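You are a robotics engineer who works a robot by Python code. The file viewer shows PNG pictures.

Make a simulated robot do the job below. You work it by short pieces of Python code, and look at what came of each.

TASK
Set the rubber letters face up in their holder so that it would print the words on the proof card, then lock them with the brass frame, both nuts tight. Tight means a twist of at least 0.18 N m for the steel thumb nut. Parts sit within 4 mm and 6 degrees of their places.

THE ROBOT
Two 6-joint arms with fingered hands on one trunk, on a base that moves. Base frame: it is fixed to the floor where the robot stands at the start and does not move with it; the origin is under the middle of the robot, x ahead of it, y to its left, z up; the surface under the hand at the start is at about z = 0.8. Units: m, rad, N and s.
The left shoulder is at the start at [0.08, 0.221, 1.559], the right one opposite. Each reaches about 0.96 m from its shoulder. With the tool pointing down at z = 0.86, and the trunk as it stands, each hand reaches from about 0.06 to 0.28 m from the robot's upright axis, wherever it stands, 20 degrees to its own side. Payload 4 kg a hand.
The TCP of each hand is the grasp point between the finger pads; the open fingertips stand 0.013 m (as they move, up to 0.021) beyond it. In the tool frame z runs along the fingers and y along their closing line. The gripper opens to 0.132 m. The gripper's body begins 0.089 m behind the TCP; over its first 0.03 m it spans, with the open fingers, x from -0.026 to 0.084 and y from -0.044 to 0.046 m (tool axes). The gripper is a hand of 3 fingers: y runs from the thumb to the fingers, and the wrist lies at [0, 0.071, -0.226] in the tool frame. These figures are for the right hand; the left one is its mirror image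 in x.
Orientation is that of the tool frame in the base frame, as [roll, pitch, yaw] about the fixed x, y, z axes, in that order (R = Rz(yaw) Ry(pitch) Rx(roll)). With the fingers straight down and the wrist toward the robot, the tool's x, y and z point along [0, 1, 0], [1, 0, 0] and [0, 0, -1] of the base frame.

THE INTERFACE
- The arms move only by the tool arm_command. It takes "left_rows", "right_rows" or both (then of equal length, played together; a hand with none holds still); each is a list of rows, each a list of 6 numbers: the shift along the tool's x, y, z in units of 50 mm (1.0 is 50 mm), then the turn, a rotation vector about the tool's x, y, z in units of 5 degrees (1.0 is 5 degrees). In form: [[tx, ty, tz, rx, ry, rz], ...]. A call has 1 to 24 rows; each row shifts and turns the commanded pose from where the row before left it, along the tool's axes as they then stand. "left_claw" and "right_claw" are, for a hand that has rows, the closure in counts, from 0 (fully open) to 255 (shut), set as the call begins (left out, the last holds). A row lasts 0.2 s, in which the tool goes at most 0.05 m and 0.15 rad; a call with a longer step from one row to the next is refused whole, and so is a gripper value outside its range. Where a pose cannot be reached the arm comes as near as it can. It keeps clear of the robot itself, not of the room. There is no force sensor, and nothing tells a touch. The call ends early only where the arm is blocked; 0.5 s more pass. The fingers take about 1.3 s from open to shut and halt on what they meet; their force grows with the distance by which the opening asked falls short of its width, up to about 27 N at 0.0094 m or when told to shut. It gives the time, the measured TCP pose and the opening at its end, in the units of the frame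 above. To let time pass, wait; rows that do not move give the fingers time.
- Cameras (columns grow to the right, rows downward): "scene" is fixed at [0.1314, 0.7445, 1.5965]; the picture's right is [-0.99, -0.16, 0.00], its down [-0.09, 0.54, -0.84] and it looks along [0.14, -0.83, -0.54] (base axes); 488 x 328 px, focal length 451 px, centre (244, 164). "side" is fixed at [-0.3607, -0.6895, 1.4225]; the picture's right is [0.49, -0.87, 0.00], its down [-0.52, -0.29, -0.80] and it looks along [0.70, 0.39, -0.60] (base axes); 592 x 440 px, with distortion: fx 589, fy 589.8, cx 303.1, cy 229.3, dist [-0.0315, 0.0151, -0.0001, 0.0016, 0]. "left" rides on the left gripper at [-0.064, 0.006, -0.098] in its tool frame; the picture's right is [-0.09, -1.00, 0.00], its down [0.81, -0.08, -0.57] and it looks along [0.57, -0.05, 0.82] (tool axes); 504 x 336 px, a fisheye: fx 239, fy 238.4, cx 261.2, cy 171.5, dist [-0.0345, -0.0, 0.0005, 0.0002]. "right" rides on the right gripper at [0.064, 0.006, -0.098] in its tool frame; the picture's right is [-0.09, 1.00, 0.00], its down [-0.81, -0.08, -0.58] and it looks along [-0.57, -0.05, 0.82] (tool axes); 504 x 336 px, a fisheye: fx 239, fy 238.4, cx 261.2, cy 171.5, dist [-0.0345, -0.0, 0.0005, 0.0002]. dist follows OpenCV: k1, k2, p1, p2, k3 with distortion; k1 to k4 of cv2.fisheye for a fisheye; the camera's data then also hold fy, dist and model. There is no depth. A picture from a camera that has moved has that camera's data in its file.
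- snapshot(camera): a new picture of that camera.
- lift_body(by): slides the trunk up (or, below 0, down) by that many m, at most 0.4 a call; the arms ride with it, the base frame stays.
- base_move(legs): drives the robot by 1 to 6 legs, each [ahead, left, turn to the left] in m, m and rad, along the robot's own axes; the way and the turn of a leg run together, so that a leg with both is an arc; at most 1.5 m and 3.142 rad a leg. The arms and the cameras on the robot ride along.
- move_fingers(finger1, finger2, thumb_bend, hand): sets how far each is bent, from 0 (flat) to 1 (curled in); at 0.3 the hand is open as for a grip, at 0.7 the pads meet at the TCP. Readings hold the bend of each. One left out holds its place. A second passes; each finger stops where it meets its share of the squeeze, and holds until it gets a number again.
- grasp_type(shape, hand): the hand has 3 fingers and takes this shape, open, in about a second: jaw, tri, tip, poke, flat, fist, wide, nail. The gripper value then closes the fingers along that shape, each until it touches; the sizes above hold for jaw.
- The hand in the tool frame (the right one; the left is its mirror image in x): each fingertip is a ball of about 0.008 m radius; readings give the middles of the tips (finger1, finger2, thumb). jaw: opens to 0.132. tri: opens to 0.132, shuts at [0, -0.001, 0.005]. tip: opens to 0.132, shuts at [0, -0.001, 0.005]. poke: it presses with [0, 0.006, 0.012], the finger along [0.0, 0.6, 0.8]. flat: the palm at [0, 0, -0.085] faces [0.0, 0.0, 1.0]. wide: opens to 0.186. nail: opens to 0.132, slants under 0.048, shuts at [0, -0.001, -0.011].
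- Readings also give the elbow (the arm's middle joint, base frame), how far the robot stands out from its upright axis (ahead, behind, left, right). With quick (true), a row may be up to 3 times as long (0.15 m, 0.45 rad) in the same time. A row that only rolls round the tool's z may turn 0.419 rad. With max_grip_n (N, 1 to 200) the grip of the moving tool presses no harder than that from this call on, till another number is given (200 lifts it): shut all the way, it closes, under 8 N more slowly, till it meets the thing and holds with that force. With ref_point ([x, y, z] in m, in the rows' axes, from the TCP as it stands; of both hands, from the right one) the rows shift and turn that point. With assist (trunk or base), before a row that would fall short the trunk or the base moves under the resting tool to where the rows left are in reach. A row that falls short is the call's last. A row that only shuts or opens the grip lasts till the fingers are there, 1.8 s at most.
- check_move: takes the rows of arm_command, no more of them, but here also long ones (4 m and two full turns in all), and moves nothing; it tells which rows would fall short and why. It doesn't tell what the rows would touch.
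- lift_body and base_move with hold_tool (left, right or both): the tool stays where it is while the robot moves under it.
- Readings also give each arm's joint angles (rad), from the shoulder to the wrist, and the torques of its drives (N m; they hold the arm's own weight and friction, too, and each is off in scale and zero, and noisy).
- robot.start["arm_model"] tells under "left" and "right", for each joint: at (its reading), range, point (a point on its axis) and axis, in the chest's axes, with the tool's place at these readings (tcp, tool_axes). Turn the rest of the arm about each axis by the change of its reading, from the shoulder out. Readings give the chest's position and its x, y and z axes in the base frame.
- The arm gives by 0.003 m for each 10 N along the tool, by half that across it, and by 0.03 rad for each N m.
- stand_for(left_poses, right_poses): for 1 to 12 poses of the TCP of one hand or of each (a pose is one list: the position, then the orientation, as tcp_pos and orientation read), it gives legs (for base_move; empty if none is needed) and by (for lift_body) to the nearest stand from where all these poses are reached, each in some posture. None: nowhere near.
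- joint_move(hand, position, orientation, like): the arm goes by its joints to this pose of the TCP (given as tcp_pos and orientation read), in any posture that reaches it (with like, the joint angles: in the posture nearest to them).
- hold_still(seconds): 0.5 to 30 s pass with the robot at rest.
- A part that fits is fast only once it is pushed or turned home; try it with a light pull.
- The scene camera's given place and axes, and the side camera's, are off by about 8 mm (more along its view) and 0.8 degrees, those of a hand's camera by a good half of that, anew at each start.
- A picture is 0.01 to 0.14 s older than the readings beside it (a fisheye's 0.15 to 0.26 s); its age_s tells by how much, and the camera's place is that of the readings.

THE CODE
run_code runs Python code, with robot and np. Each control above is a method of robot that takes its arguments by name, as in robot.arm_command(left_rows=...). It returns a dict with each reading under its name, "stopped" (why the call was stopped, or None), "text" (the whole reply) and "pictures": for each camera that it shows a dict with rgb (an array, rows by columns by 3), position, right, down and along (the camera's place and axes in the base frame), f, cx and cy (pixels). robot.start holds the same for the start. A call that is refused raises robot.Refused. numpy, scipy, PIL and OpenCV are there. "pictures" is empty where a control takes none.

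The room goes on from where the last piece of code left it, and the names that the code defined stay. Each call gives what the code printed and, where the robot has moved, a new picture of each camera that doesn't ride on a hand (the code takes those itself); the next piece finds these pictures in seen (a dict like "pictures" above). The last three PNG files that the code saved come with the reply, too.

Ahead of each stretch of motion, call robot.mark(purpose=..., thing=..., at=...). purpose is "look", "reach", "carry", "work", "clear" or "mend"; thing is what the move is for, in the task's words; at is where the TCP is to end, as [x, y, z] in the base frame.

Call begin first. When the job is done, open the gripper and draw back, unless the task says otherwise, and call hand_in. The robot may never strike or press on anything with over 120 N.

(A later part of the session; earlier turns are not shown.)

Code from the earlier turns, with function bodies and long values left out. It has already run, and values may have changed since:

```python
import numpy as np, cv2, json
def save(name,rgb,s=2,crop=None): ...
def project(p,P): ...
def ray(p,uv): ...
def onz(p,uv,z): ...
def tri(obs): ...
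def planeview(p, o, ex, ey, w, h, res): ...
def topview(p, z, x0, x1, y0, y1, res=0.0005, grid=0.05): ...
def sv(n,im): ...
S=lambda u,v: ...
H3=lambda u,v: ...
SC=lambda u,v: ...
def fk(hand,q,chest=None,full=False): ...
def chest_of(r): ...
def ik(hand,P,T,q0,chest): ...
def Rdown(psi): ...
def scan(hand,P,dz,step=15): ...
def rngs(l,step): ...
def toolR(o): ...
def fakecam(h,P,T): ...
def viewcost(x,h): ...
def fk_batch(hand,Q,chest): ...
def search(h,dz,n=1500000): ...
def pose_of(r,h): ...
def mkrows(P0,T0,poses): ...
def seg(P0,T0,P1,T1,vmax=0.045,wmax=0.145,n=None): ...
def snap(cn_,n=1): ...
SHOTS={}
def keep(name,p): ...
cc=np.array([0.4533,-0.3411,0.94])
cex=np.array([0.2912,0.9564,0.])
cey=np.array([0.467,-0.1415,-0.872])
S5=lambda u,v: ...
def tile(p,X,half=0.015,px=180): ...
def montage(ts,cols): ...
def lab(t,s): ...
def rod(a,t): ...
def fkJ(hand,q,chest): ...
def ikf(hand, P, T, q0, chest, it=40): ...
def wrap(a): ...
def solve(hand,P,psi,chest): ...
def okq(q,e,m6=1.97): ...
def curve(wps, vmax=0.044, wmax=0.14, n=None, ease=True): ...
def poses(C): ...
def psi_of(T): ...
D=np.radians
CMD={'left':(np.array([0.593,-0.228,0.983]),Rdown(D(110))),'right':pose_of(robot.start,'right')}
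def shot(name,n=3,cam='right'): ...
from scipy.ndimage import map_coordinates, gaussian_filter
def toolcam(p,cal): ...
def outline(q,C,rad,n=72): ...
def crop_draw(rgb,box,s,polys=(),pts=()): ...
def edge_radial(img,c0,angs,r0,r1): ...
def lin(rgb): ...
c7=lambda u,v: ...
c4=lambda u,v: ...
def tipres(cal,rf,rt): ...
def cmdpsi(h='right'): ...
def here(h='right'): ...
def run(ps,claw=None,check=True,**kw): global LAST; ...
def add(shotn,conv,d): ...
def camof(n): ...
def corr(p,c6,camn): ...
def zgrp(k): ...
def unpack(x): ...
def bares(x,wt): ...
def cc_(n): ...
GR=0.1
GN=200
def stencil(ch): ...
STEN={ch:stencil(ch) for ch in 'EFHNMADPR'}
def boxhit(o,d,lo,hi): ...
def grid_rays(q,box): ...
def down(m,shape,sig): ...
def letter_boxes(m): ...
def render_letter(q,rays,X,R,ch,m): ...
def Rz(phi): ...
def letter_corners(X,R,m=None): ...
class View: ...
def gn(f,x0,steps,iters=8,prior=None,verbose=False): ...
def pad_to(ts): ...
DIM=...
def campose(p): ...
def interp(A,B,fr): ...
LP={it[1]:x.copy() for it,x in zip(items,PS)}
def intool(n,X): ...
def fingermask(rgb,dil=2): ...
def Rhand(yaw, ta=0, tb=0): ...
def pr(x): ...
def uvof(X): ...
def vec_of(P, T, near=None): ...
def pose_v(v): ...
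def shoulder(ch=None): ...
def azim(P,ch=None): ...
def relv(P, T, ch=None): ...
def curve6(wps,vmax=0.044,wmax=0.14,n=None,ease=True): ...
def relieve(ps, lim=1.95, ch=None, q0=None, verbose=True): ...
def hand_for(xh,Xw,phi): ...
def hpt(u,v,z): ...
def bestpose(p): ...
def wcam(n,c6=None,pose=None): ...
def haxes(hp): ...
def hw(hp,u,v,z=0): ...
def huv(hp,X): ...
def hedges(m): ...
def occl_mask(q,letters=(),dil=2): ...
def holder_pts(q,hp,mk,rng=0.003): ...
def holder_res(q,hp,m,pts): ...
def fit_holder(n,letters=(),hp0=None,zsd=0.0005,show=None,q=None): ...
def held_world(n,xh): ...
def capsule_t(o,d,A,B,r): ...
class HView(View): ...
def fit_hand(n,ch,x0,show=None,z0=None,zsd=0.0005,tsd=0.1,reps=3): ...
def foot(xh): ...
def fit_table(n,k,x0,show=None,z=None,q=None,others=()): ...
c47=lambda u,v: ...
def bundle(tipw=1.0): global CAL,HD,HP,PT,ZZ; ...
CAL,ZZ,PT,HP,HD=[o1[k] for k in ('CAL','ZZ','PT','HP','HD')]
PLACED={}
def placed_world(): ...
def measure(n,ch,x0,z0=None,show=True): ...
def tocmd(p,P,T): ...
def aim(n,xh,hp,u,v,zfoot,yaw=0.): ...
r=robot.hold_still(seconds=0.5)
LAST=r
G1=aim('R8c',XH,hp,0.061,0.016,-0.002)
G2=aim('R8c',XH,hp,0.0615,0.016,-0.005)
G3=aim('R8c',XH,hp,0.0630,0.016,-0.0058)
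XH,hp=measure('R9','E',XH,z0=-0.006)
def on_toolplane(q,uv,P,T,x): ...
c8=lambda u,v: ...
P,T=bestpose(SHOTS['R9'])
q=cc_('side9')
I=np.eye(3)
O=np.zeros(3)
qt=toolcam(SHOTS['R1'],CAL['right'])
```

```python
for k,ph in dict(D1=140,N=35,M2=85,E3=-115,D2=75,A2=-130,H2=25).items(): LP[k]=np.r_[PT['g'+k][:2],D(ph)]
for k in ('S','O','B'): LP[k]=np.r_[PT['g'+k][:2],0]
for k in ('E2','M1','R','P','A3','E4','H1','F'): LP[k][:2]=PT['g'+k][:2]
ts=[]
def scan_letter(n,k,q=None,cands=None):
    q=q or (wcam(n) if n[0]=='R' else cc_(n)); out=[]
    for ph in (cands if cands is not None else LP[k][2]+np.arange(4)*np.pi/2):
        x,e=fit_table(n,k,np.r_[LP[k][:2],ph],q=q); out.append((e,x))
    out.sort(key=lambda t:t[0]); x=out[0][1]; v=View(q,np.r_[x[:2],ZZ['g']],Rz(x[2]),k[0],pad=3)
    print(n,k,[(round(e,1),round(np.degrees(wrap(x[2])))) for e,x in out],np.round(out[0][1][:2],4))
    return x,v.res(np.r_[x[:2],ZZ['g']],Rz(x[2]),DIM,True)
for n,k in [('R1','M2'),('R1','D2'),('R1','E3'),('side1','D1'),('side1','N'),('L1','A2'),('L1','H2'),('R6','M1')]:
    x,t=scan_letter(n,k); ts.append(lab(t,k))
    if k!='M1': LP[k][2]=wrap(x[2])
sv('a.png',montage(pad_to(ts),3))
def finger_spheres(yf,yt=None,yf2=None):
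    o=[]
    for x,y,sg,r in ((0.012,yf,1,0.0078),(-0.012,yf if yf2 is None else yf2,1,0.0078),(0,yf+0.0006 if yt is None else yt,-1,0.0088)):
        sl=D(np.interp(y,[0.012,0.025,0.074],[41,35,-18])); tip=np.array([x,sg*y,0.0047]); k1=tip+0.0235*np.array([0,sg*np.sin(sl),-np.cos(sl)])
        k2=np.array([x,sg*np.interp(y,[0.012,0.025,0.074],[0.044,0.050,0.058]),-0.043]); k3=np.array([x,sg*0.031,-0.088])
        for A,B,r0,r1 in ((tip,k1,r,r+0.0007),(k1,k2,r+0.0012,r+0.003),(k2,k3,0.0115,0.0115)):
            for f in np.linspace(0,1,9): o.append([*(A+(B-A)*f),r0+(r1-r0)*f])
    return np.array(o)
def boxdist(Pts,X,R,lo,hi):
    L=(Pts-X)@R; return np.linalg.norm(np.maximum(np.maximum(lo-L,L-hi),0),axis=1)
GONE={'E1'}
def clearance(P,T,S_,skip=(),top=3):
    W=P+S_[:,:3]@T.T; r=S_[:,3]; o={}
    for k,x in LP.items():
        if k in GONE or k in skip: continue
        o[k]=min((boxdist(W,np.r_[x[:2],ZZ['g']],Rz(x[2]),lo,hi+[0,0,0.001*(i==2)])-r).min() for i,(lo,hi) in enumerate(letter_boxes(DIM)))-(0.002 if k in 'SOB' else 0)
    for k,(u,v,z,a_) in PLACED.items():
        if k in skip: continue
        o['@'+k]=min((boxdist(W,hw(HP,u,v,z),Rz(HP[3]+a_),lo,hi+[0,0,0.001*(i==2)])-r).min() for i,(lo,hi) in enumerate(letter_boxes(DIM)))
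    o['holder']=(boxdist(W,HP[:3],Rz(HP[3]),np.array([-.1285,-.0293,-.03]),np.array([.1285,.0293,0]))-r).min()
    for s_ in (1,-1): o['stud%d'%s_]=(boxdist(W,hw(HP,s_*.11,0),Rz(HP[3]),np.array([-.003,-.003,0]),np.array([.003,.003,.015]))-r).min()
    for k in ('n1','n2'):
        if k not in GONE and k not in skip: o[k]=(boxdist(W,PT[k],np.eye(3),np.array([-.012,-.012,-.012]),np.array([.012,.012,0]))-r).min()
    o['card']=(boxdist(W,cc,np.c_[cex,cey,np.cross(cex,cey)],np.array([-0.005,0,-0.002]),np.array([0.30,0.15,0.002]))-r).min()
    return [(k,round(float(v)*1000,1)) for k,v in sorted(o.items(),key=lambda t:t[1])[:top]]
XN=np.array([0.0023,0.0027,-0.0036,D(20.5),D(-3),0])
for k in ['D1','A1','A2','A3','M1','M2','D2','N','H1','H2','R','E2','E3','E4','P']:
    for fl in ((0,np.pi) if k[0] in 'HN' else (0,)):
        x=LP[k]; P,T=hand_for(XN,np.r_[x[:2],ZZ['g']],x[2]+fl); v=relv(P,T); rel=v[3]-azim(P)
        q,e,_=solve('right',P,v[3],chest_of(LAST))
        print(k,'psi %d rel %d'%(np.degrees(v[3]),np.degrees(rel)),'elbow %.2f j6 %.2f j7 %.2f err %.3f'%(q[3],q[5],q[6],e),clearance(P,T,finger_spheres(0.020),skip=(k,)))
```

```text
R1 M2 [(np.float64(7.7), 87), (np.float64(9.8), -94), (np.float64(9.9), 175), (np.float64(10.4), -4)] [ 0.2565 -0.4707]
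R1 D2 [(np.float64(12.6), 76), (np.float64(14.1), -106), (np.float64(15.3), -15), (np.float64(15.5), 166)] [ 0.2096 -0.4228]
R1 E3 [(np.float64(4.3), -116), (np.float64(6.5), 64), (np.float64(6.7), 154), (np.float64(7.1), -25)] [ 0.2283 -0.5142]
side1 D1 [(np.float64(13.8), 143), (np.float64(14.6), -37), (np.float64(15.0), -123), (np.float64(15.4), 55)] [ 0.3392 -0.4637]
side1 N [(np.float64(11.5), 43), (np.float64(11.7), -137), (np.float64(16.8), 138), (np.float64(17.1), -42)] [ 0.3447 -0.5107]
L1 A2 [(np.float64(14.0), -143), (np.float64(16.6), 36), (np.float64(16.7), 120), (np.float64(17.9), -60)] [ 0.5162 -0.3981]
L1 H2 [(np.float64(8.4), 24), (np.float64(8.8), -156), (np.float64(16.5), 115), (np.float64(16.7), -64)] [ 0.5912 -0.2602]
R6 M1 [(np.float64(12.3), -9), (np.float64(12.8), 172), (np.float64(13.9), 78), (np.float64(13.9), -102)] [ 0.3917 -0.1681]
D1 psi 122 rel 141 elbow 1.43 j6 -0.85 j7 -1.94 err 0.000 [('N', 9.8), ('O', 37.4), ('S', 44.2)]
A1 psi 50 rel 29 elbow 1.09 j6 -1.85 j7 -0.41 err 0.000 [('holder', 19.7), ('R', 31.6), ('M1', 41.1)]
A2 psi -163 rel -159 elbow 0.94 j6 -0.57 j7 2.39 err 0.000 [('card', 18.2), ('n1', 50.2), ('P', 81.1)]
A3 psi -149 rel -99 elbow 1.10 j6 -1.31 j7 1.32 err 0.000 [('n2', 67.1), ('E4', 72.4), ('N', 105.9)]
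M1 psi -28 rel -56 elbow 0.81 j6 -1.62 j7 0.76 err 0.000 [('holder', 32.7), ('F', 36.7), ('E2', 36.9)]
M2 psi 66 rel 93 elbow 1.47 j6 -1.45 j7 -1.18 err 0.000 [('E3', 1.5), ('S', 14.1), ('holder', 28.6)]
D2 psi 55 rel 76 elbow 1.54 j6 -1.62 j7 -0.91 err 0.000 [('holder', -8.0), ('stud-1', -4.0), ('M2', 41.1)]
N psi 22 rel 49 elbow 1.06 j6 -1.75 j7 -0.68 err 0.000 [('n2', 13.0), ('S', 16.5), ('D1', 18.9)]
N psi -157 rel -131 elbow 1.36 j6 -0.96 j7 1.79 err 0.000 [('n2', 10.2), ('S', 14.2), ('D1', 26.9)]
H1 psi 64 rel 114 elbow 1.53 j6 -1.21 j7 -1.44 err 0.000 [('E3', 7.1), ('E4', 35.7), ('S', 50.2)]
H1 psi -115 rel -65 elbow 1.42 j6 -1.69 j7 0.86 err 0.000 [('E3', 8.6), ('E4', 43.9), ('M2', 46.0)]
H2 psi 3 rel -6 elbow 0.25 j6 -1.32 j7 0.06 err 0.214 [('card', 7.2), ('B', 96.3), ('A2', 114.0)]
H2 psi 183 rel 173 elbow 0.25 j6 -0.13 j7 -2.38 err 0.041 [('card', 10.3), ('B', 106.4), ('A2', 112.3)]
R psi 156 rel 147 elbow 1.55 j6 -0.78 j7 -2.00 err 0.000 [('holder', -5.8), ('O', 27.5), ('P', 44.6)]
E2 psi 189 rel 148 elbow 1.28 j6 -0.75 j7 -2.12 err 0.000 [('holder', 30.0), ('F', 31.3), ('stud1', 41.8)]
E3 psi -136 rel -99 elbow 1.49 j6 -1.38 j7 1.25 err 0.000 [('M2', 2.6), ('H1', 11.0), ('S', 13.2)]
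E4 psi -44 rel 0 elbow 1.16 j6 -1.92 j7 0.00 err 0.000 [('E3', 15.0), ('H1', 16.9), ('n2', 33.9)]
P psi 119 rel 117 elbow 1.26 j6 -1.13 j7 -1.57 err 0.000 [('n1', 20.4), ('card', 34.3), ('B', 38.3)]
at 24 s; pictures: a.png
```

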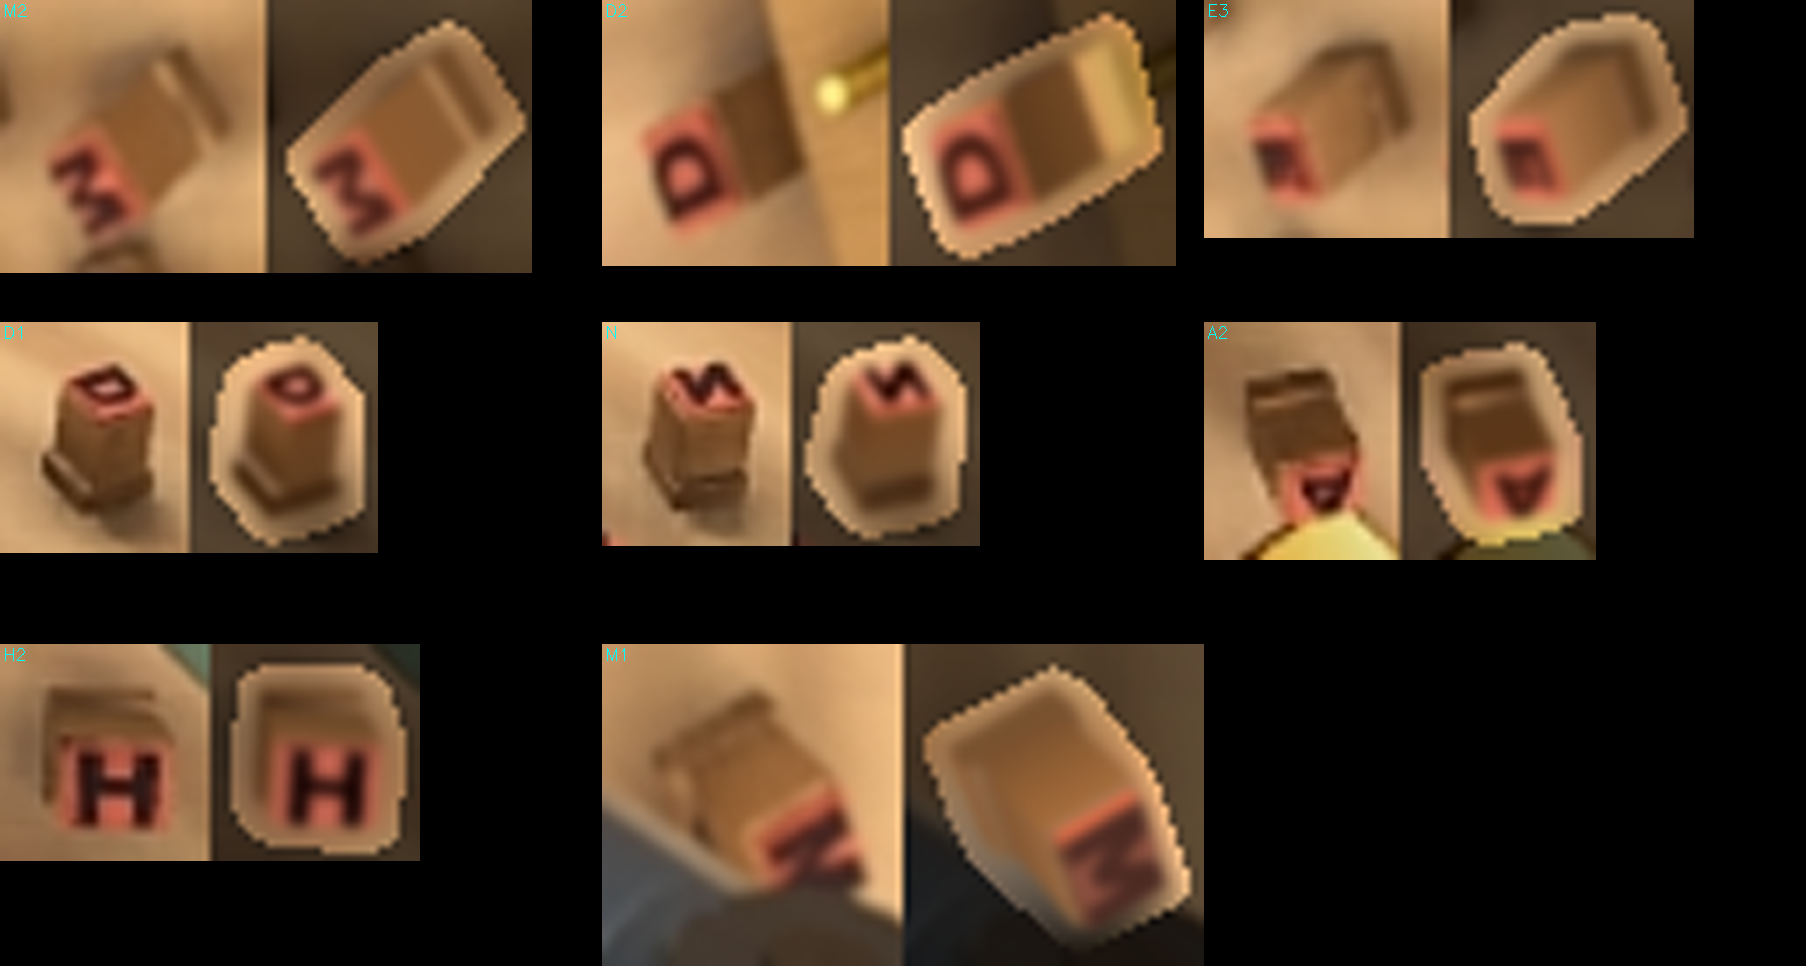

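```python
def letter_spheres(xh):
    R=Rhand(*xh[3:]); o=[]
    for z,dy in ((-0.028,0.007),(-0.024,0.007),(-0.015,0.005),(-0.005,0.005)):
        for x in (-0.0065,0,0.0065):
            for y in (-dy,0,dy): o.append([*(xh[:3]+R@np.array([x,y,z])),0.0023])
    return np.array(o)
def path(A,B,zc,up=0.02,dn=0.02,wmax=0.14,vmax=0.044,via=None):
    # rise from A, cross at height zc, come down onto B
    a_=relv(*A); b_=relv(*B); L=max(np.linalg.norm((b_-a_)[:2]),abs(b_[3]-a_[3])*0.1,1e-6); f=min(0.3,0.025/L)
    def at(t,z): v=a_+(b_-a_)*t; v[2]=z; return v
    za=max(zc,a_[2]+up); zb=max(zc,b_[2]+dn)
    W=[at(0,a_[2]+up),at(f,za+0.002)]
    if via is not None:
        for t,xy in via: v=at(t,max(za,zb)+0.002); v[:2]=xy; W.append(v)
    W+=[at(1-f,zb+0.002),at(1,b_[2]+dn)]
    C=list(curve6(W,wmax=wmax,vmax=vmax,ease=False))
    pre=[at(0,a_[2]+up*0.35),at(0,a_[2]+up)] if up>0.012 else [at(0,a_[2]+up)] if up>0 else []
    post=[at(1,b_[2]+dn*0.3),b_] if dn>0.012 else [b_] if dn>0 else []
    return [pose_v(v) for v in pre+C+post]
def minclear(ps,S_,skip=(),A=None):
    o={}; prev=A or CMD['right']
    for P,T in ps:
        for Pi,Ti in interp(prev,(P,T),[0.34,0.67,1]):
            for k,v in clearance(Pi,Ti,S_,skip,top=4): o[k]=min(o.get(k,1e9),v)
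        prev=(P,T)
    return sorted(o.items(),key=lambda t:t[1])[:4]
def go(ps,rest=2,**kw):
    ps=list(ps)+[ps[-1]]*rest
    if len(ps)>24:
        k=len(ps)-min(24,max(len(ps)//2,len(ps)-24)); run(ps[:k],**kw); kw={}; ps=ps[k:]
    return run(ps,**kw)
NS=[9]
def nshot(n=3): NS[0]+=1; nm='R%d'%NS[0]; shot(nm,n); return nm
BIAS=np.array([0.0008,-0.0003,0.0013])
def hover_pose(k,xn,flip=0,h=0.028):
    x=LP[k]; P,T=hand_for(xn,np.r_[x[:2],ZZ['g']+h],x[2]+flip); return P-BIAS,T
robot.mark(purpose='clear',thing='rubber letter E',at=(CMD['right'][0]+[0,0,0.025]).tolist())
run([CMD['right']],claw=209); print(LAST['right_fingertips'])
PLACED['E1']=(0.063,0.0155,0.023,0.)
ps=relieve(path(CMD['right'],hover_pose('D1',XN),0.885,up=0.024,dn=0.0)); print(minclear(ps,finger_spheres(0.02)))
n=nshot(); save('right.png',SHOTS[n]['rgb'],6,(170,70,370,230))
```

```text
t 25.3 stopped None cmd [ 0.2811 -0.2226  0.8543] -38.0 err mm [ 0.8 -0.4  1.3] deg [ 0.22  0.27 -0.05] w 0.0235 q [-0.349, -0.141, 0.0, 1.457, 0.525, -1.66, 0.963] trunk 0.001
[[0.0117, 0.02, 0.0048], [-0.0117, 0.0191, 0.0054], [0.0004, -0.02, 0.004]]
23 rows; lean max 5.6 end 0.0 elbow min 1.48 j6 -1.95..-0.95 |j7| 2.08 err 0.0000
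[('holder', 2.5), ('@E1', 4.2), ('D1', 14.0), ('N', 19.0)]
at 25 s; pictures: scene, side, right.png
```

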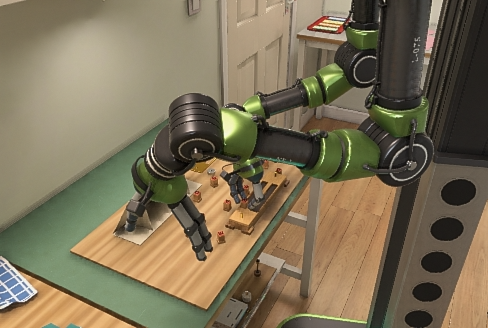

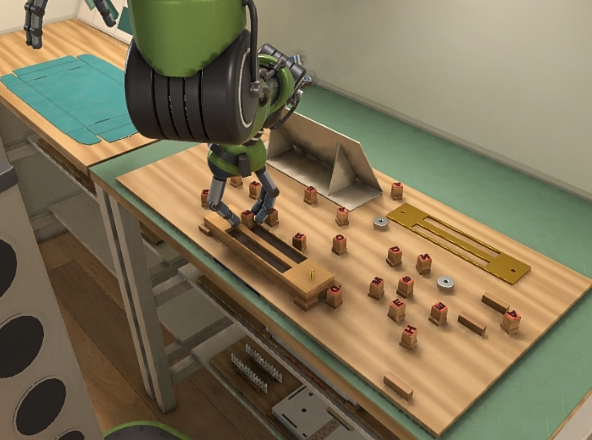

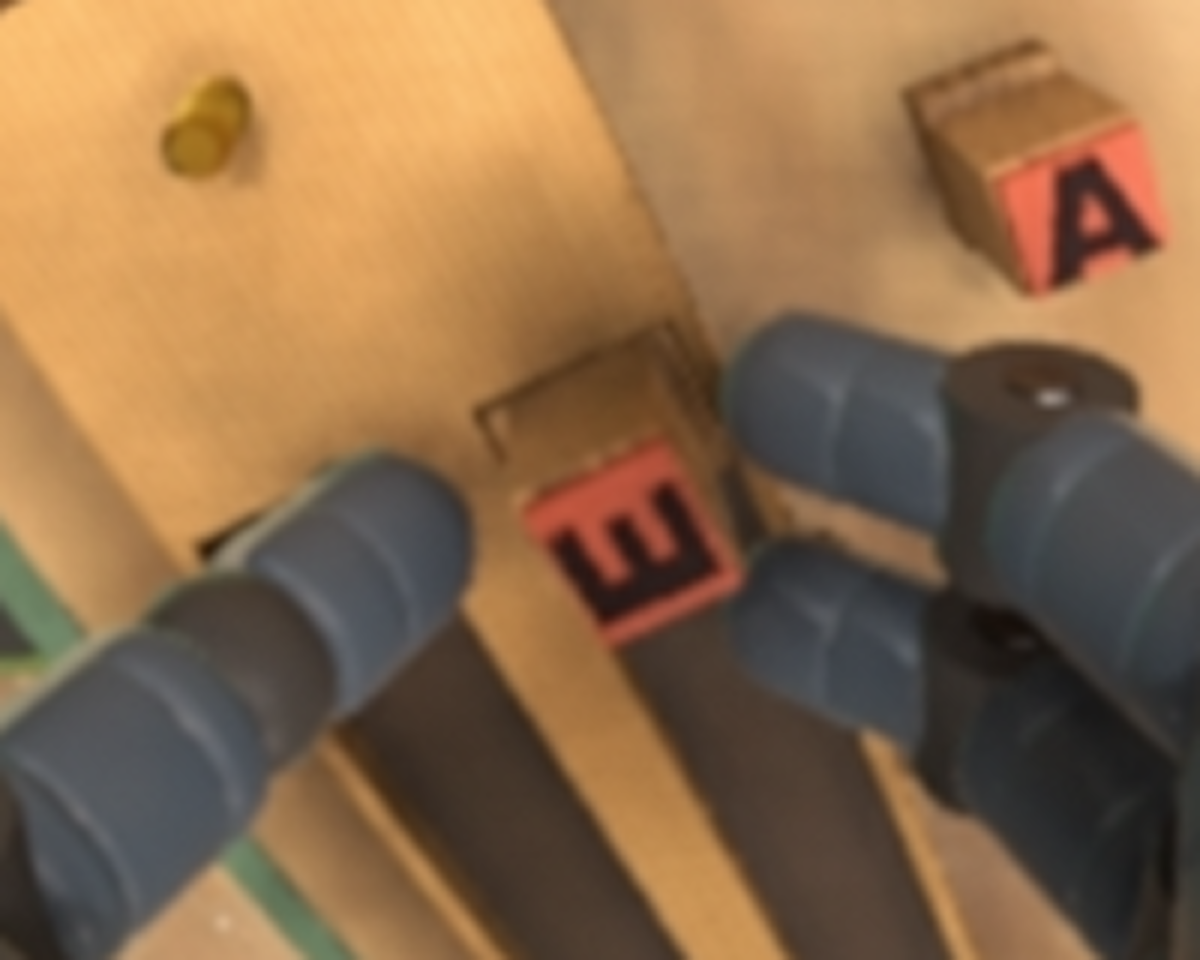

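```python
class TView(View):
    # only the rubber face and its rim
    def __init__(s,q,X,R,ch,mask=None):
        View.__init__(s,q,X,R,ch,pad=2); x0,y0,x1,y1=s.box
        uv=project(q,[X+R@np.array([a_*DIM['w']/2,b_*DIM['d']/2,z]) for a_ in(-1,1) for b_ in(-1,1) for z in(-0.001,-0.0036)])
        m=np.zeros(s.img.shape[:2],np.uint8); cv2.fillConvexPoly(m,cv2.convexHull(np.round(uv-[x0,y0]).astype(np.int32)),1)
        s.k=m>0
        if mask is not None: s.k&=mask[y0:y1,x0:x1]>0
ZS=0.0232
def fit_placed(n,k,hp,freez=False,show=None,others=()):
    q=wcam(n); u,v,z,a_=PLACED[k]; x=np.array([u,v,a_,z]); mk=occl_mask(q,others,1)
    for rep in range(2):
        vw=TView(q,hw(hp,x[0],x[1],x[3]),Rz(hp[3]+x[2]),k[0],mk)
        f=lambda x:vw.res(hw(hp,x[0],x[1],x[3]),Rz(hp[3]+x[2]),DIM)
        x,e=gn(f,x,np.array([2e-4,2e-4,0.02,3e-4])*(1 if rep else 2.5),prior=(np.array([u,v,a_,z]),np.array([1,1,10,0.01 if freez else 1e-6]),20.))
    if show: sv(show,vw.res(hw(hp,x[0],x[1],x[3]),Rz(hp[3]+x[2]),DIM,True))
    return (x[0],x[1],x[3],x[2]),e
def check_placed(n,ks,upd=True,hp=None):
    if hp is None: hp,eh,cnt=fit_holder(n,placed_world(),zsd=0.0003)
    for k in ks:
        o,e=fit_placed(n,k,hp); print('  placed',k,'u %.1f v %.1f yaw %.1f e %.1f'%(o[0]*1000,o[1]*1000,np.degrees(o[3]),e))
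        if upd: PLACED[k]=o
    return hp
PLACED['E1']=(0.063,0.0155,ZS,0.)
hp=check_placed(n,['E1']); print(fit_placed(n,'E1',hp,True))
robot.mark(purpose='reach',thing='rubber letter D',at=[*LP['D1'][:2],0.837])
go(ps,rest=1)
n=nshot(); save('right.png',SHOTS[n]['rgb'],3)
x,t=scan_letter(n,'D1'); sv('fit.png',t)
```

```text
placed E1 u 63.7 v 16.3 yaw 2.5 e 7.8
((np.float64(0.06092089014356138), np.float64(0.015650369142497032), np.float64(0.018898185011710093), np.float64(0.04384406887518237)), np.float64(6.094185945038395))
t 30.6 stopped None cmd [ 0.3405 -0.4634  0.8632] 122.7 err mm [-1.3  1.1  2. ] deg [-0.03  0.1  -0.16] w 0.0243 q [0.171, -0.213, 0.0, 1.546, -0.588, -0.96, -2.066] trunk 0.001
R11 D1 [(np.float64(8.6), 145), (np.float64(14.3), -36), (np.float64(14.5), 53), (np.float64(15.1), -123)] [ 0.3382 -0.4644]
at 31 s; pictures: scene, side, right.png, fit.png
```

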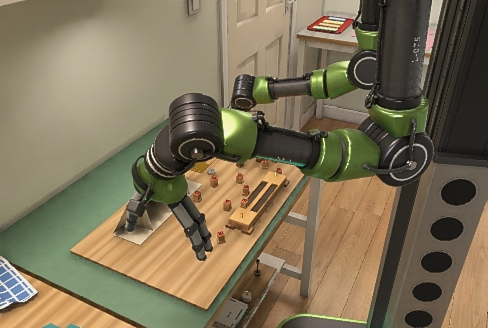

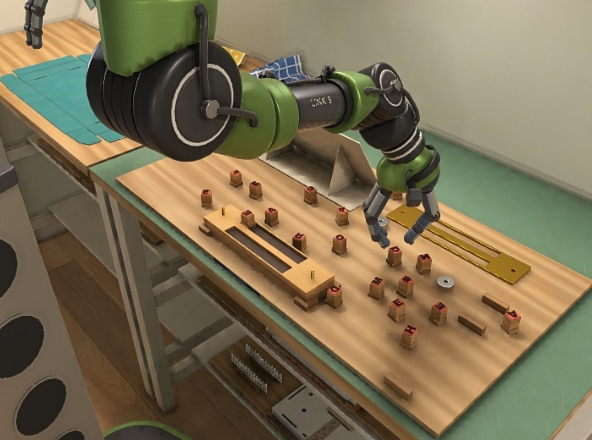

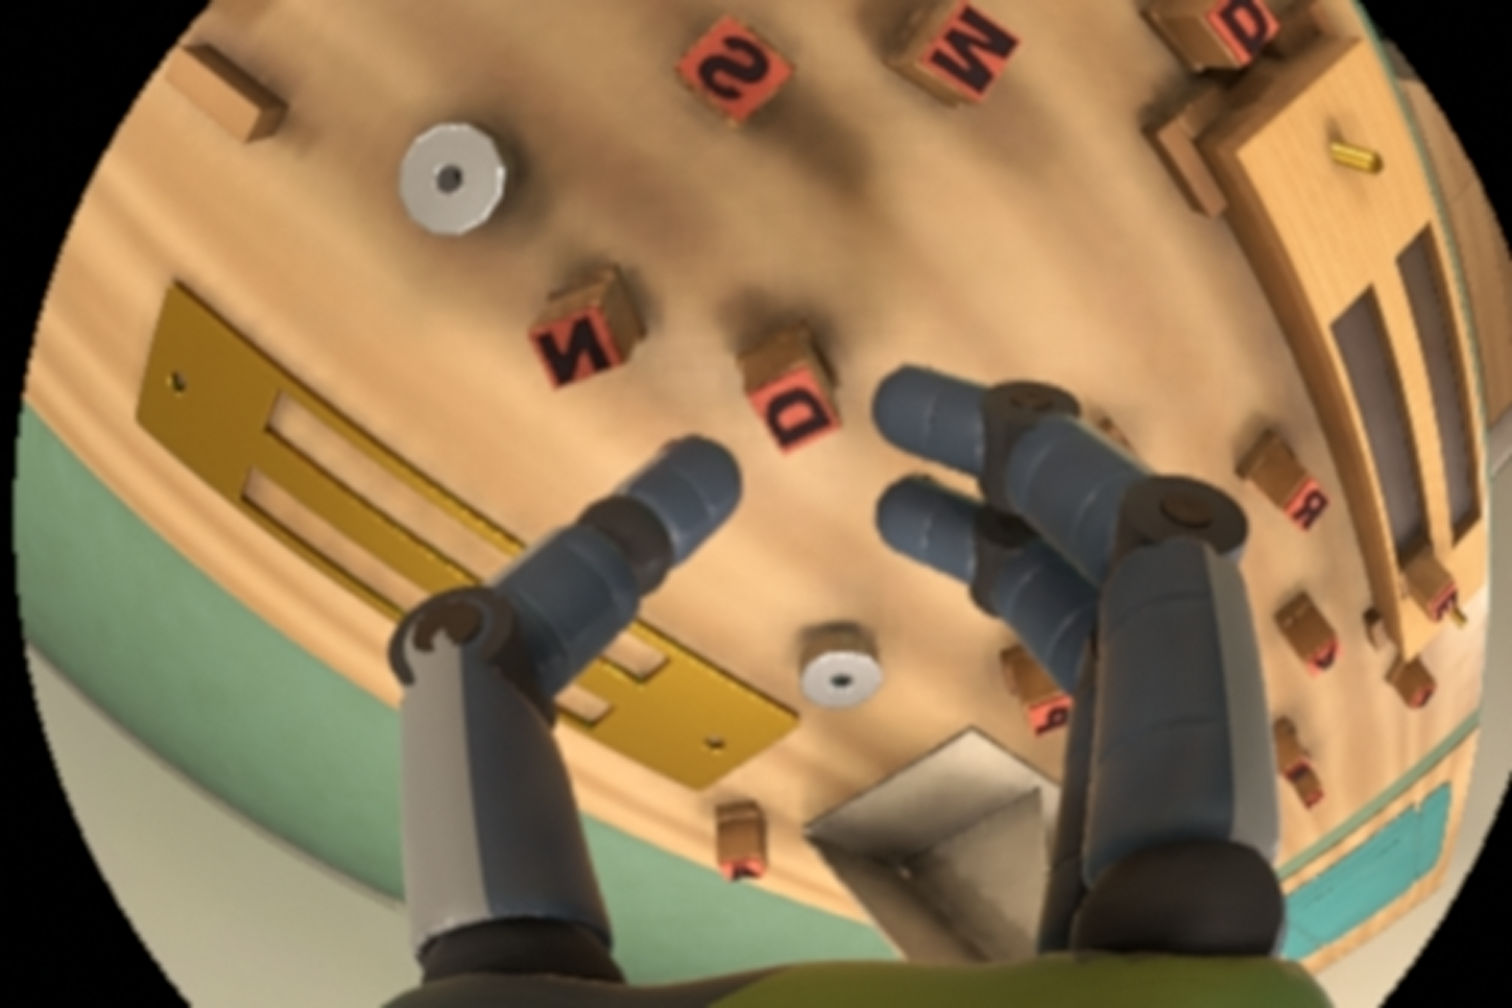

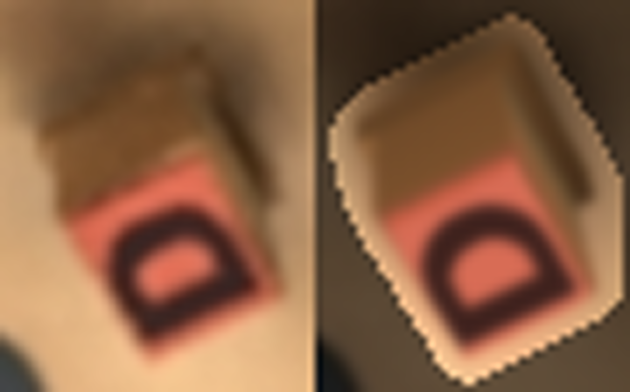

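```python
STEN0={k:v.copy() for k,v in STEN.items()}; LEARN=set(); DIM.update(ox=0.,oy=0.,orot=0.)
def render_letter(q,rays,X,R,ch,m):
    o=R.T@(q['position']-X); d=rays@R; d=np.where(np.abs(d)<1e-9,1e-9,d)
    best=np.full(len(d),np.inf); lab_=np.zeros(len(d),int)
    for i,(lo,hi) in enumerate(letter_boxes(m)):
        t,ax=boxhit(o,d,lo,hi); k=t<best-1e-7; best[k]=t[k]; lab_[k]=1+3*i+ax[k]
    g=np.zeros(len(d)); L=ch in LEARN; sx,sy=(1,1) if L else (m['gs']*m['gx'],m['gs'])
    for z in ((-m['hg']/2,) if L else (0,-m['hg']/2,-m['hg'])):
        t=(z-o[2])/d[:,2]; px=(o[0]+t*d[:,0]-m['ox'])*1000/sx/GR+GN/2-.5; py=-(o[1]+t*d[:,1]-m['oy'])*1000/sy/GR+GN/2-.5
        g=np.maximum(g,map_coordinates(STEN[ch],[py,px],order=1))
    return lab_,g,np.where(np.isfinite(best),o[2]+np.where(np.isfinite(best),best,0)*d[:,2],0)
def grab(q,X,R):
    im=planeview(q,X+R@np.array([-(GN/2-.5)*GR*1e-3,(GN/2-.5)*GR*1e-3,-DIM['hg']/2]),R[:,0],-R[:,1],GN*GR*1e-3+1e-9,GN*GR*1e-3+1e-9,GR*1e-3)[:GN,:GN]
    yy,xx=(np.mgrid[0:GN,0:GN]-GN/2+.5)*GR; ins=(np.abs(xx)<7.2)&(np.abs(yy)<6.35); r=im[...,0].astype(float)
    lo=np.percentile(r[ins],8); br=ins&(r>np.percentile(r[ins],62)); A=np.stack([np.ones_like(xx),xx,yy],-1); hi=A@np.linalg.lstsq(A[br],r[br],rcond=None)[0]
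    return gaussian_filter((((hi-r)/(hi-lo)>0.5)&ins)*1.0,1.0),im
def learn(n,k,x0):
    q=wcam(n); ch=k[0]; z=ZZ['g']; LEARN.discard(ch); STEN[ch]=STEN0[ch]
    v=View(q,np.r_[x0[:2],z],Rz(x0[2]),ch,mask=occl_mask(q,(),1),pad=3)
    y,e0=gn(lambda y:v.res(np.r_[y[:2],z],Rz(y[2]),dict(DIM,gx=y[3],ox=y[4],gs=y[5])),np.r_[x0,DIM['gx'],0,DIM['gs']],[2e-4,2e-4,0.02,0.03,2e-4,0.03],iters=12)
    x=y[:3]; STEN[ch],im=grab(q,np.r_[x[:2],z],Rz(x[2])); LEARN.add(ch)
    y2,e=gn(lambda y:v.res(np.r_[y[:2],z],Rz(y[2]),dict(DIM,ox=y[3],oy=y[4])),np.r_[x,0,0],[2e-4,2e-4,0.02,2e-4,2e-4],iters=12)
    x=y2[:3]; STEN[ch],im=grab(q,np.r_[x[:2],z],Rz(x[2]))
    ys,xs=np.where(STEN[ch]>0.5); bb=(np.array([xs.min(),xs.max(),ys.min(),ys.max()])-GN/2+.5)*GR
    print('learned',ch,np.round(x[:2],4),round(np.degrees(x[2]),1),'e',round(e0,1),round(e,1),'box',np.round(bb,1))
    return x,v,np.concatenate([im,np.repeat((255-STEN[ch]*255).astype(np.uint8)[...,None],3,2)],1)
LP['D1']=x; ts=[]; VS=[]; PS=[]
for nn,k in [('R11','D1'),('R11','N'),('R11','M2'),('R10','A1'),('R2','E1'),('R1','R')]:
    x0,_=fit_table(nn,k,LP[k]); x,v,t=learn(nn,k,x0); ts.append(t); VS.append(v); PS.append(x); LP[k]=x
keys=['w','d','df','H','hf','hp','wp','dp','sig']; st=[3e-4]*8+[0.08]
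y,e=gn(lambda y:np.concatenate([v.res(np.r_[p_[:2],ZZ['g']],Rz(p_[2]),dict(DIM,**dict(zip(keys,y)))) for v,p_ in zip(VS,PS)]),[DIM[k] for k in keys],st,iters=6)
print(dict(zip(keys,np.round(y,4))),e)
sv('a.png',montage(ts,3)); sv('fit.png',montage(pad_to([v.res(np.r_[x[:2],ZZ['g']],Rz(x[2]),dict(DIM,**dict(zip(keys,y))),True) for v,x in zip(VS,PS)]),2))
```

```text
learned D [ 0.3383 -0.4643] 144.5 e 7.5 7.2 box [-5.6  5.6 -6.   6. ]
learned N [ 0.3445 -0.5109] 44.3 e 5.9 5.5 box [-6.1  5.8 -5.4  5.9]
learned M [ 0.256  -0.4693] 87.2 e 10.9 6.6 box [-6.4  6.8 -5.2  6.2]
learned A [ 0.3362 -0.2374] 71.7 e 6.7 6.2 box [-6.2  6.  -5.9  6.2]
learned E [ 0.4796 -0.0033] 76.8 e 4.5 5.0 box [-4.6  5.4 -6.   6. ]
learned R [ 0.2962 -0.3155] 177.3 e 5.7 5.3 box [-5.2  5.8 -6.2  5.6]
{'w': np.float64(0.0166), 'd': np.float64(0.0142), 'df': np.float64(0.0178), 'H': np.float64(0.0299), 'hf': np.float64(0.0065), 'hp': np.float64(0.0023), 'wp': np.float64(0.0148), 'dp': np.float64(0.0124), 'sig': np.float64(0.9038)} 5.997146479136474
at 31 s; pictures: a.png, fit.png
```

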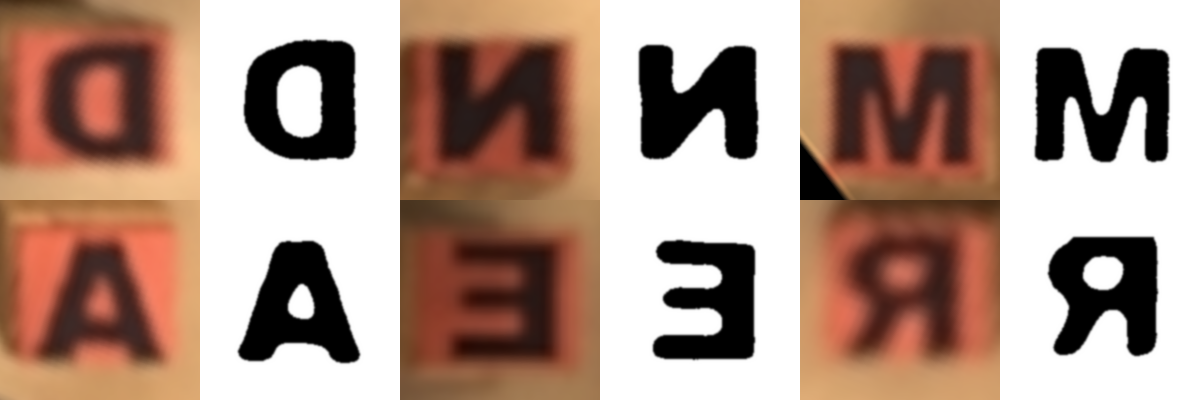

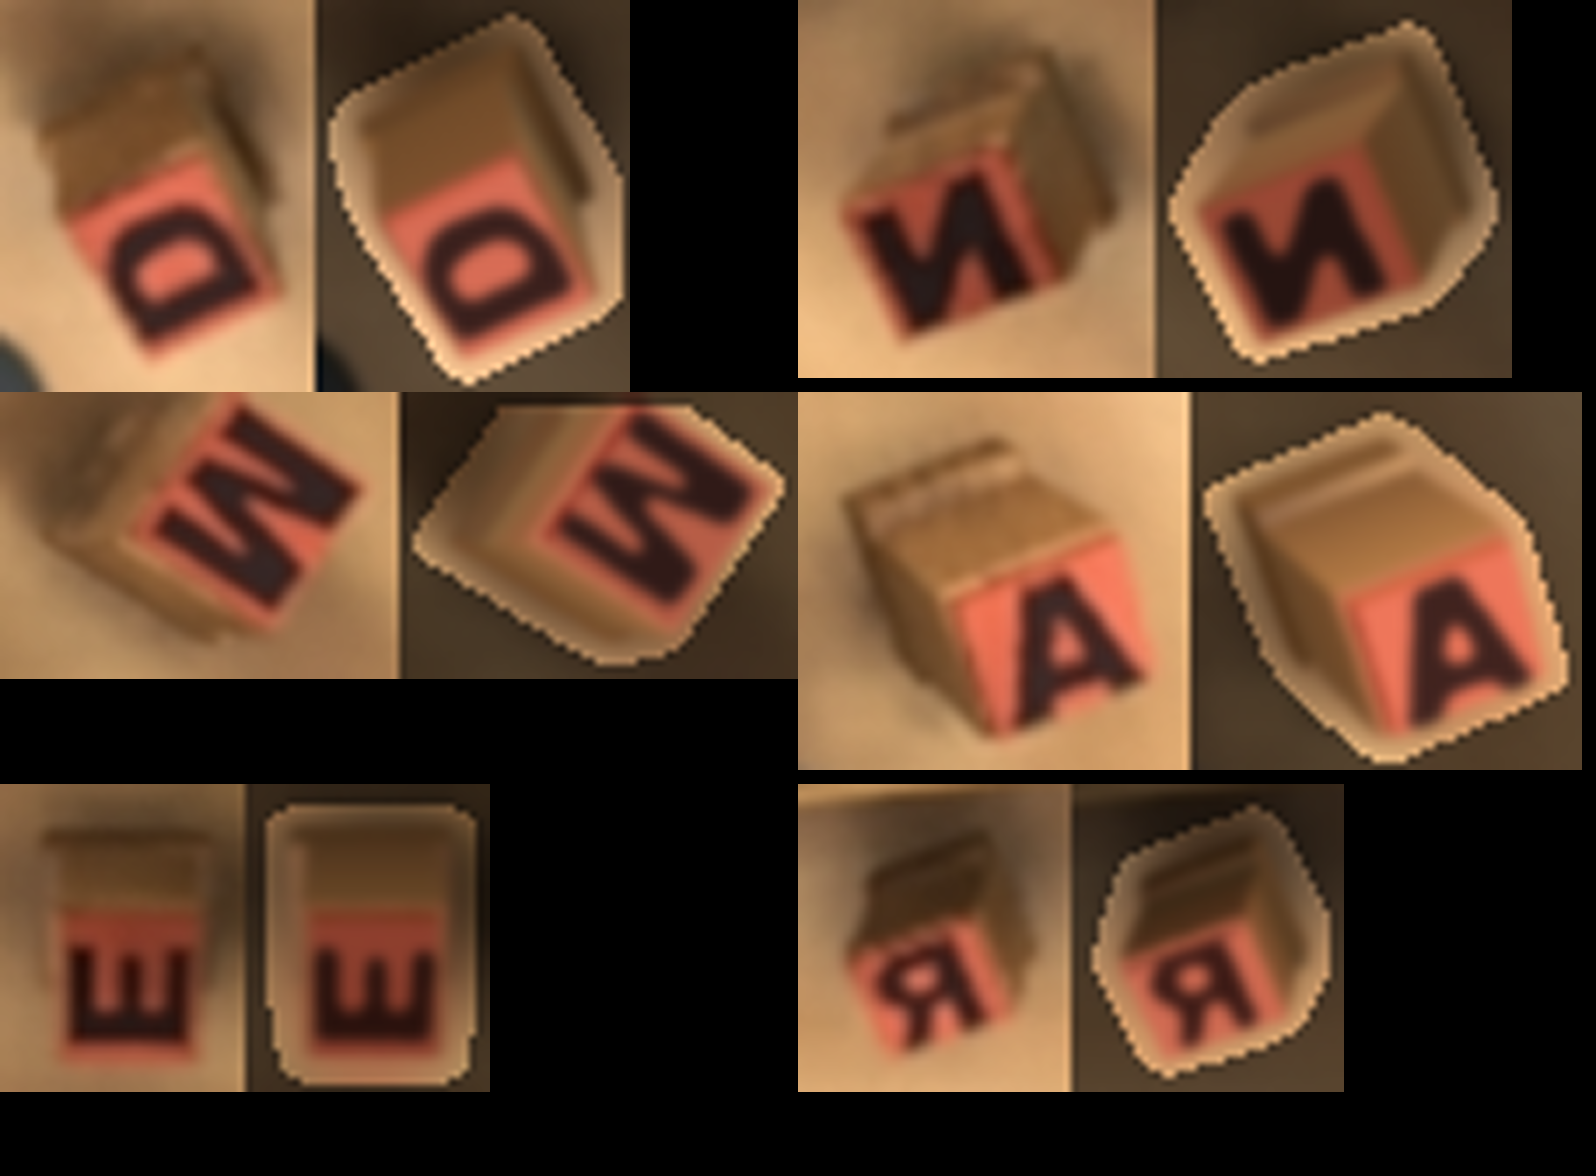

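```python
DIM.update(w=0.0168,d=0.0141,df=0.018,H=0.0298,hf=0.0066,hp=0.0024,wp=0.0148,dp=0.0124,sig=0.9)
from scipy.ndimage import shift as ndshift
def recentre(ch):
    ys,xs=np.where(STEN[ch]>0.5); STEN[ch]=ndshift(STEN[ch],(GN/2-.5-(ys.min()+ys.max())/2,GN/2-.5-(xs.min()+xs.max())/2),order=1)
for ch in LEARN: recentre(ch)
def descend(n,k,xn,flip=0,refit=True):
    x=LP[k]
    if refit: x,e=fit_table(n,k,LP[k]); print(k,np.round(x[:2],4),round(np.degrees(x[2]),1),'e %.1f'%e,'moved',np.round((x-LP[k])[:2]*1000,1)); LP[k]=x
    P,T=hand_for(xn,np.r_[x[:2],ZZ['g']],x[2]+flip); G=tocmd(SHOTS[n],P,T)
    print('clear',clearance(P,T,finger_spheres(0.02),skip=(k,)))
    go(interp(CMD['right'],G,[(0.9,0.35),(1,0.8),(1,1)]),rest=1)
    n=nshot(); xh,e=fit_hand(n,k[0],xn,zsd=0.0002,tsd=0.003,reps=2); P,T=bestpose(SHOTS[n])
    x2,e2=fit_table(n,k,x); d=T.T@(np.r_[x2[:2],ZZ['g']]-P); print('  before closing',pr(xh),'e %.1f'%e,'| by table height',np.round(d*1000,1))
    return xh
def close(k,xh,force=8):
    run([CMD['right']],claw=255,max_grip_n=force); print('  tips',LAST['right_fingertips'])
    n=nshot(); x,e=fit_hand(n,k[0],xh,'fit.png'); print('  held',pr(x),'e %.1f'%e,'foot',np.round(foot(x)*1000,1)); save('right.png',SHOTS[n]['rgb'],5,(170,70,370,230))
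    return x
xh=descend('R11','D1',XN)
if np.abs(xh[:2]-XN[:2]).max()<0.0018: XH=close('D1',xh)
```

```text
D1 [ 0.3383 -0.4643] 144.5 e 6.8 moved [-0.  0.]
clear [('N', 9.0), ('O', 38.8), ('S', 42.8)]
t 31.6 stopped None cmd [ 0.3425 -0.4658  0.8346] 124.2 err mm [ 0.7 -0.1  1.5] deg [0.04 0.27 0.01] w 0.0243 q [0.182, -0.178, 0.0, 1.426, -0.613, -0.869, -2.044] trunk 0.001
  before closing xyz mm [ 4.   3.4 -3.9]  yaw,ta,tb [21.3 -3.3 -0.2] e 5.0 | by table height [ 4.2  3.4 -4.2]
t 33.1 stopped None cmd [ 0.3425 -0.4658  0.8346] 124.2 err mm [ 0.6 -0.2  1.3] deg [0.04 0.27 0.01] w 0.0069 q [0.182, -0.178, 0.0, 1.426, -0.613, -0.869, -2.044] trunk 0.001
  tips [[0.0119, 0.0148, 0.005], [-0.0114, 0.0053, 0.0044], [-0.0001, -0.012, 0.0037]]
  held xyz mm [ 5.2  2.5 -5.4]  yaw,ta,tb [20.2 -4.4 -2.3] e 5.2 foot [ 3.2  0.8 24.2]
at 33 s; pictures: scene, side, fit.png, right.png
```

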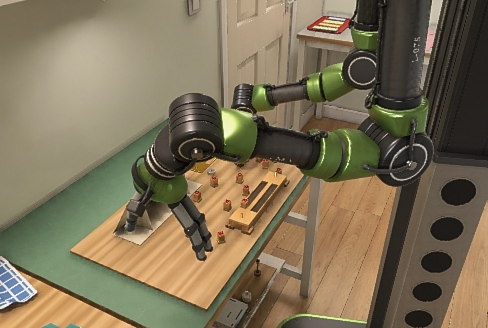

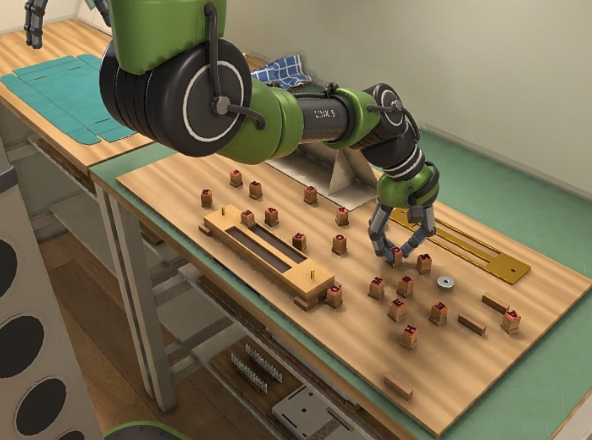

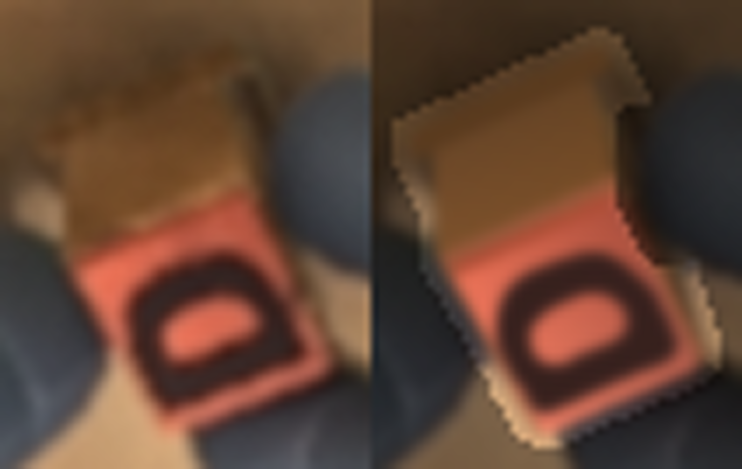

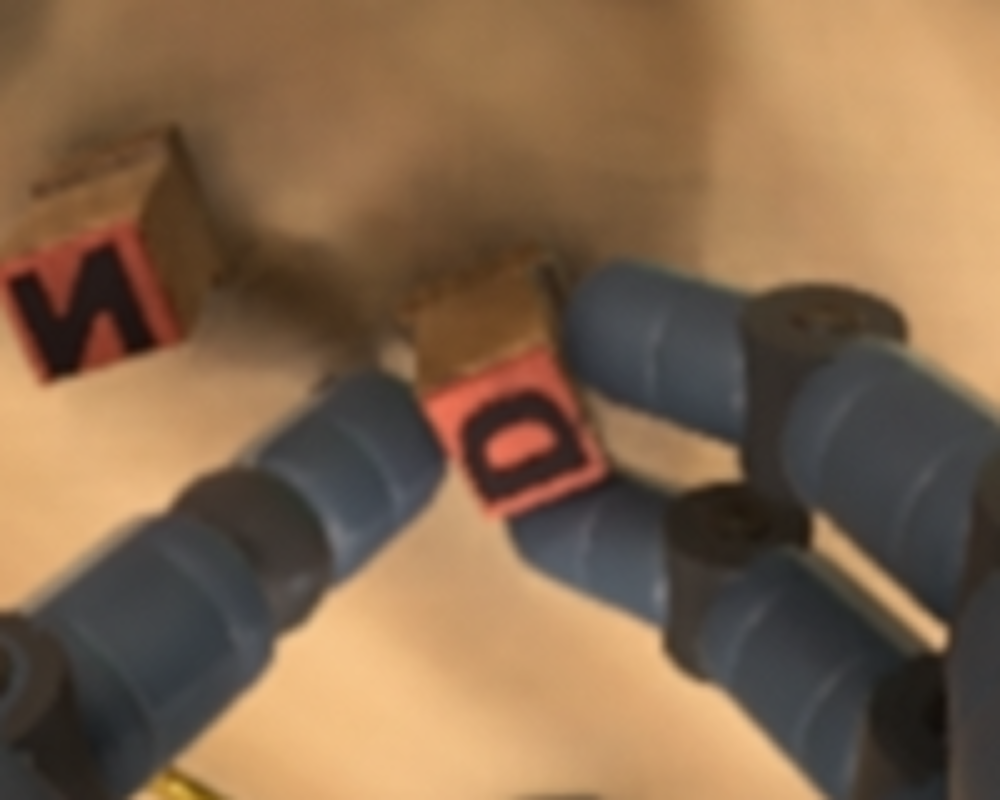

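```python
def carry(k,xh,u,v,zf=0.004,yaw=0.,zc=0.897,run_=True,via=None,up=0.022):
    GONE.add(k); P,T=hand_for(xh,hw(HP,u,v,zf+DIM['H']),HP[3]+yaw); B=(P-BIAS,T)
    ps=relieve(path(CMD['right'],B,zc,up=up,dn=0.02,via=via)); S_=np.r_[finger_spheres(0.0145,0.012,0.007),letter_spheres(xh)]
    mc=minclear(ps,S_); print('  carry clear',mc)
    if not run_: return ps
    assert mc[0][1]>1.5
    go(ps,rest=2)
robot.mark(purpose='carry',thing='rubber letter D',at=hw(HP,0.0455,0.016,0.02).tolist())
carry('D1',XH,0.041,0.016)
n=nshot(); XH,hp=measure(n,'D',XH,z0=-0.0045); check_placed(n,['E1'],upd=False,hp=hp)
```

```text
25 rows; lean max 8.4 end 0.0 elbow min 1.44 j6 -1.95..-0.88 |j7| 2.10 err 0.0000
  carry clear [('holder', 2.2), ('@E1', 5.1), ('N', 11.1), ('O', 32.0)]
t 36.6 stopped None cmd [ 0.3027 -0.34    0.899 ] 31.5 err mm [-0.4 -0.3  1.6] deg [-0.13  0.15 -0.16] w 0.0061 q [-0.145, -0.19, 0.0, 1.648, -0.229, -1.957, -0.433] trunk 0.001
t 39.5 stopped None cmd [ 0.2727 -0.2455  0.8661] -38.5 err mm [0.8 0.5 1.3] deg [-0.02  0.01 -0.12] w 0.0061 q [-0.248, -0.211, 0.0, 1.555, 0.536, -1.703, 0.867] trunk 0.001
R14 xyz mm [ 5.7  3.8 -6.2]  yaw,ta,tb [23.3 -5.4 -1.9] e 4.9 | holder d [ 0.1  0.2 -0.5] 0.04 e 0.15 [ 7 21  0  8 37 37  8  8] 
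   foot uvz [41.6 16.4  5.8] top [41.5 16.8 35.6] yaw 3.0 lean u,v [-0.2  0.9]
  placed E1 u 63.3 v 16.3 yaw 3.0 e 9.9
at 39 s; pictures: scene, side, fit.png, hold.png
```

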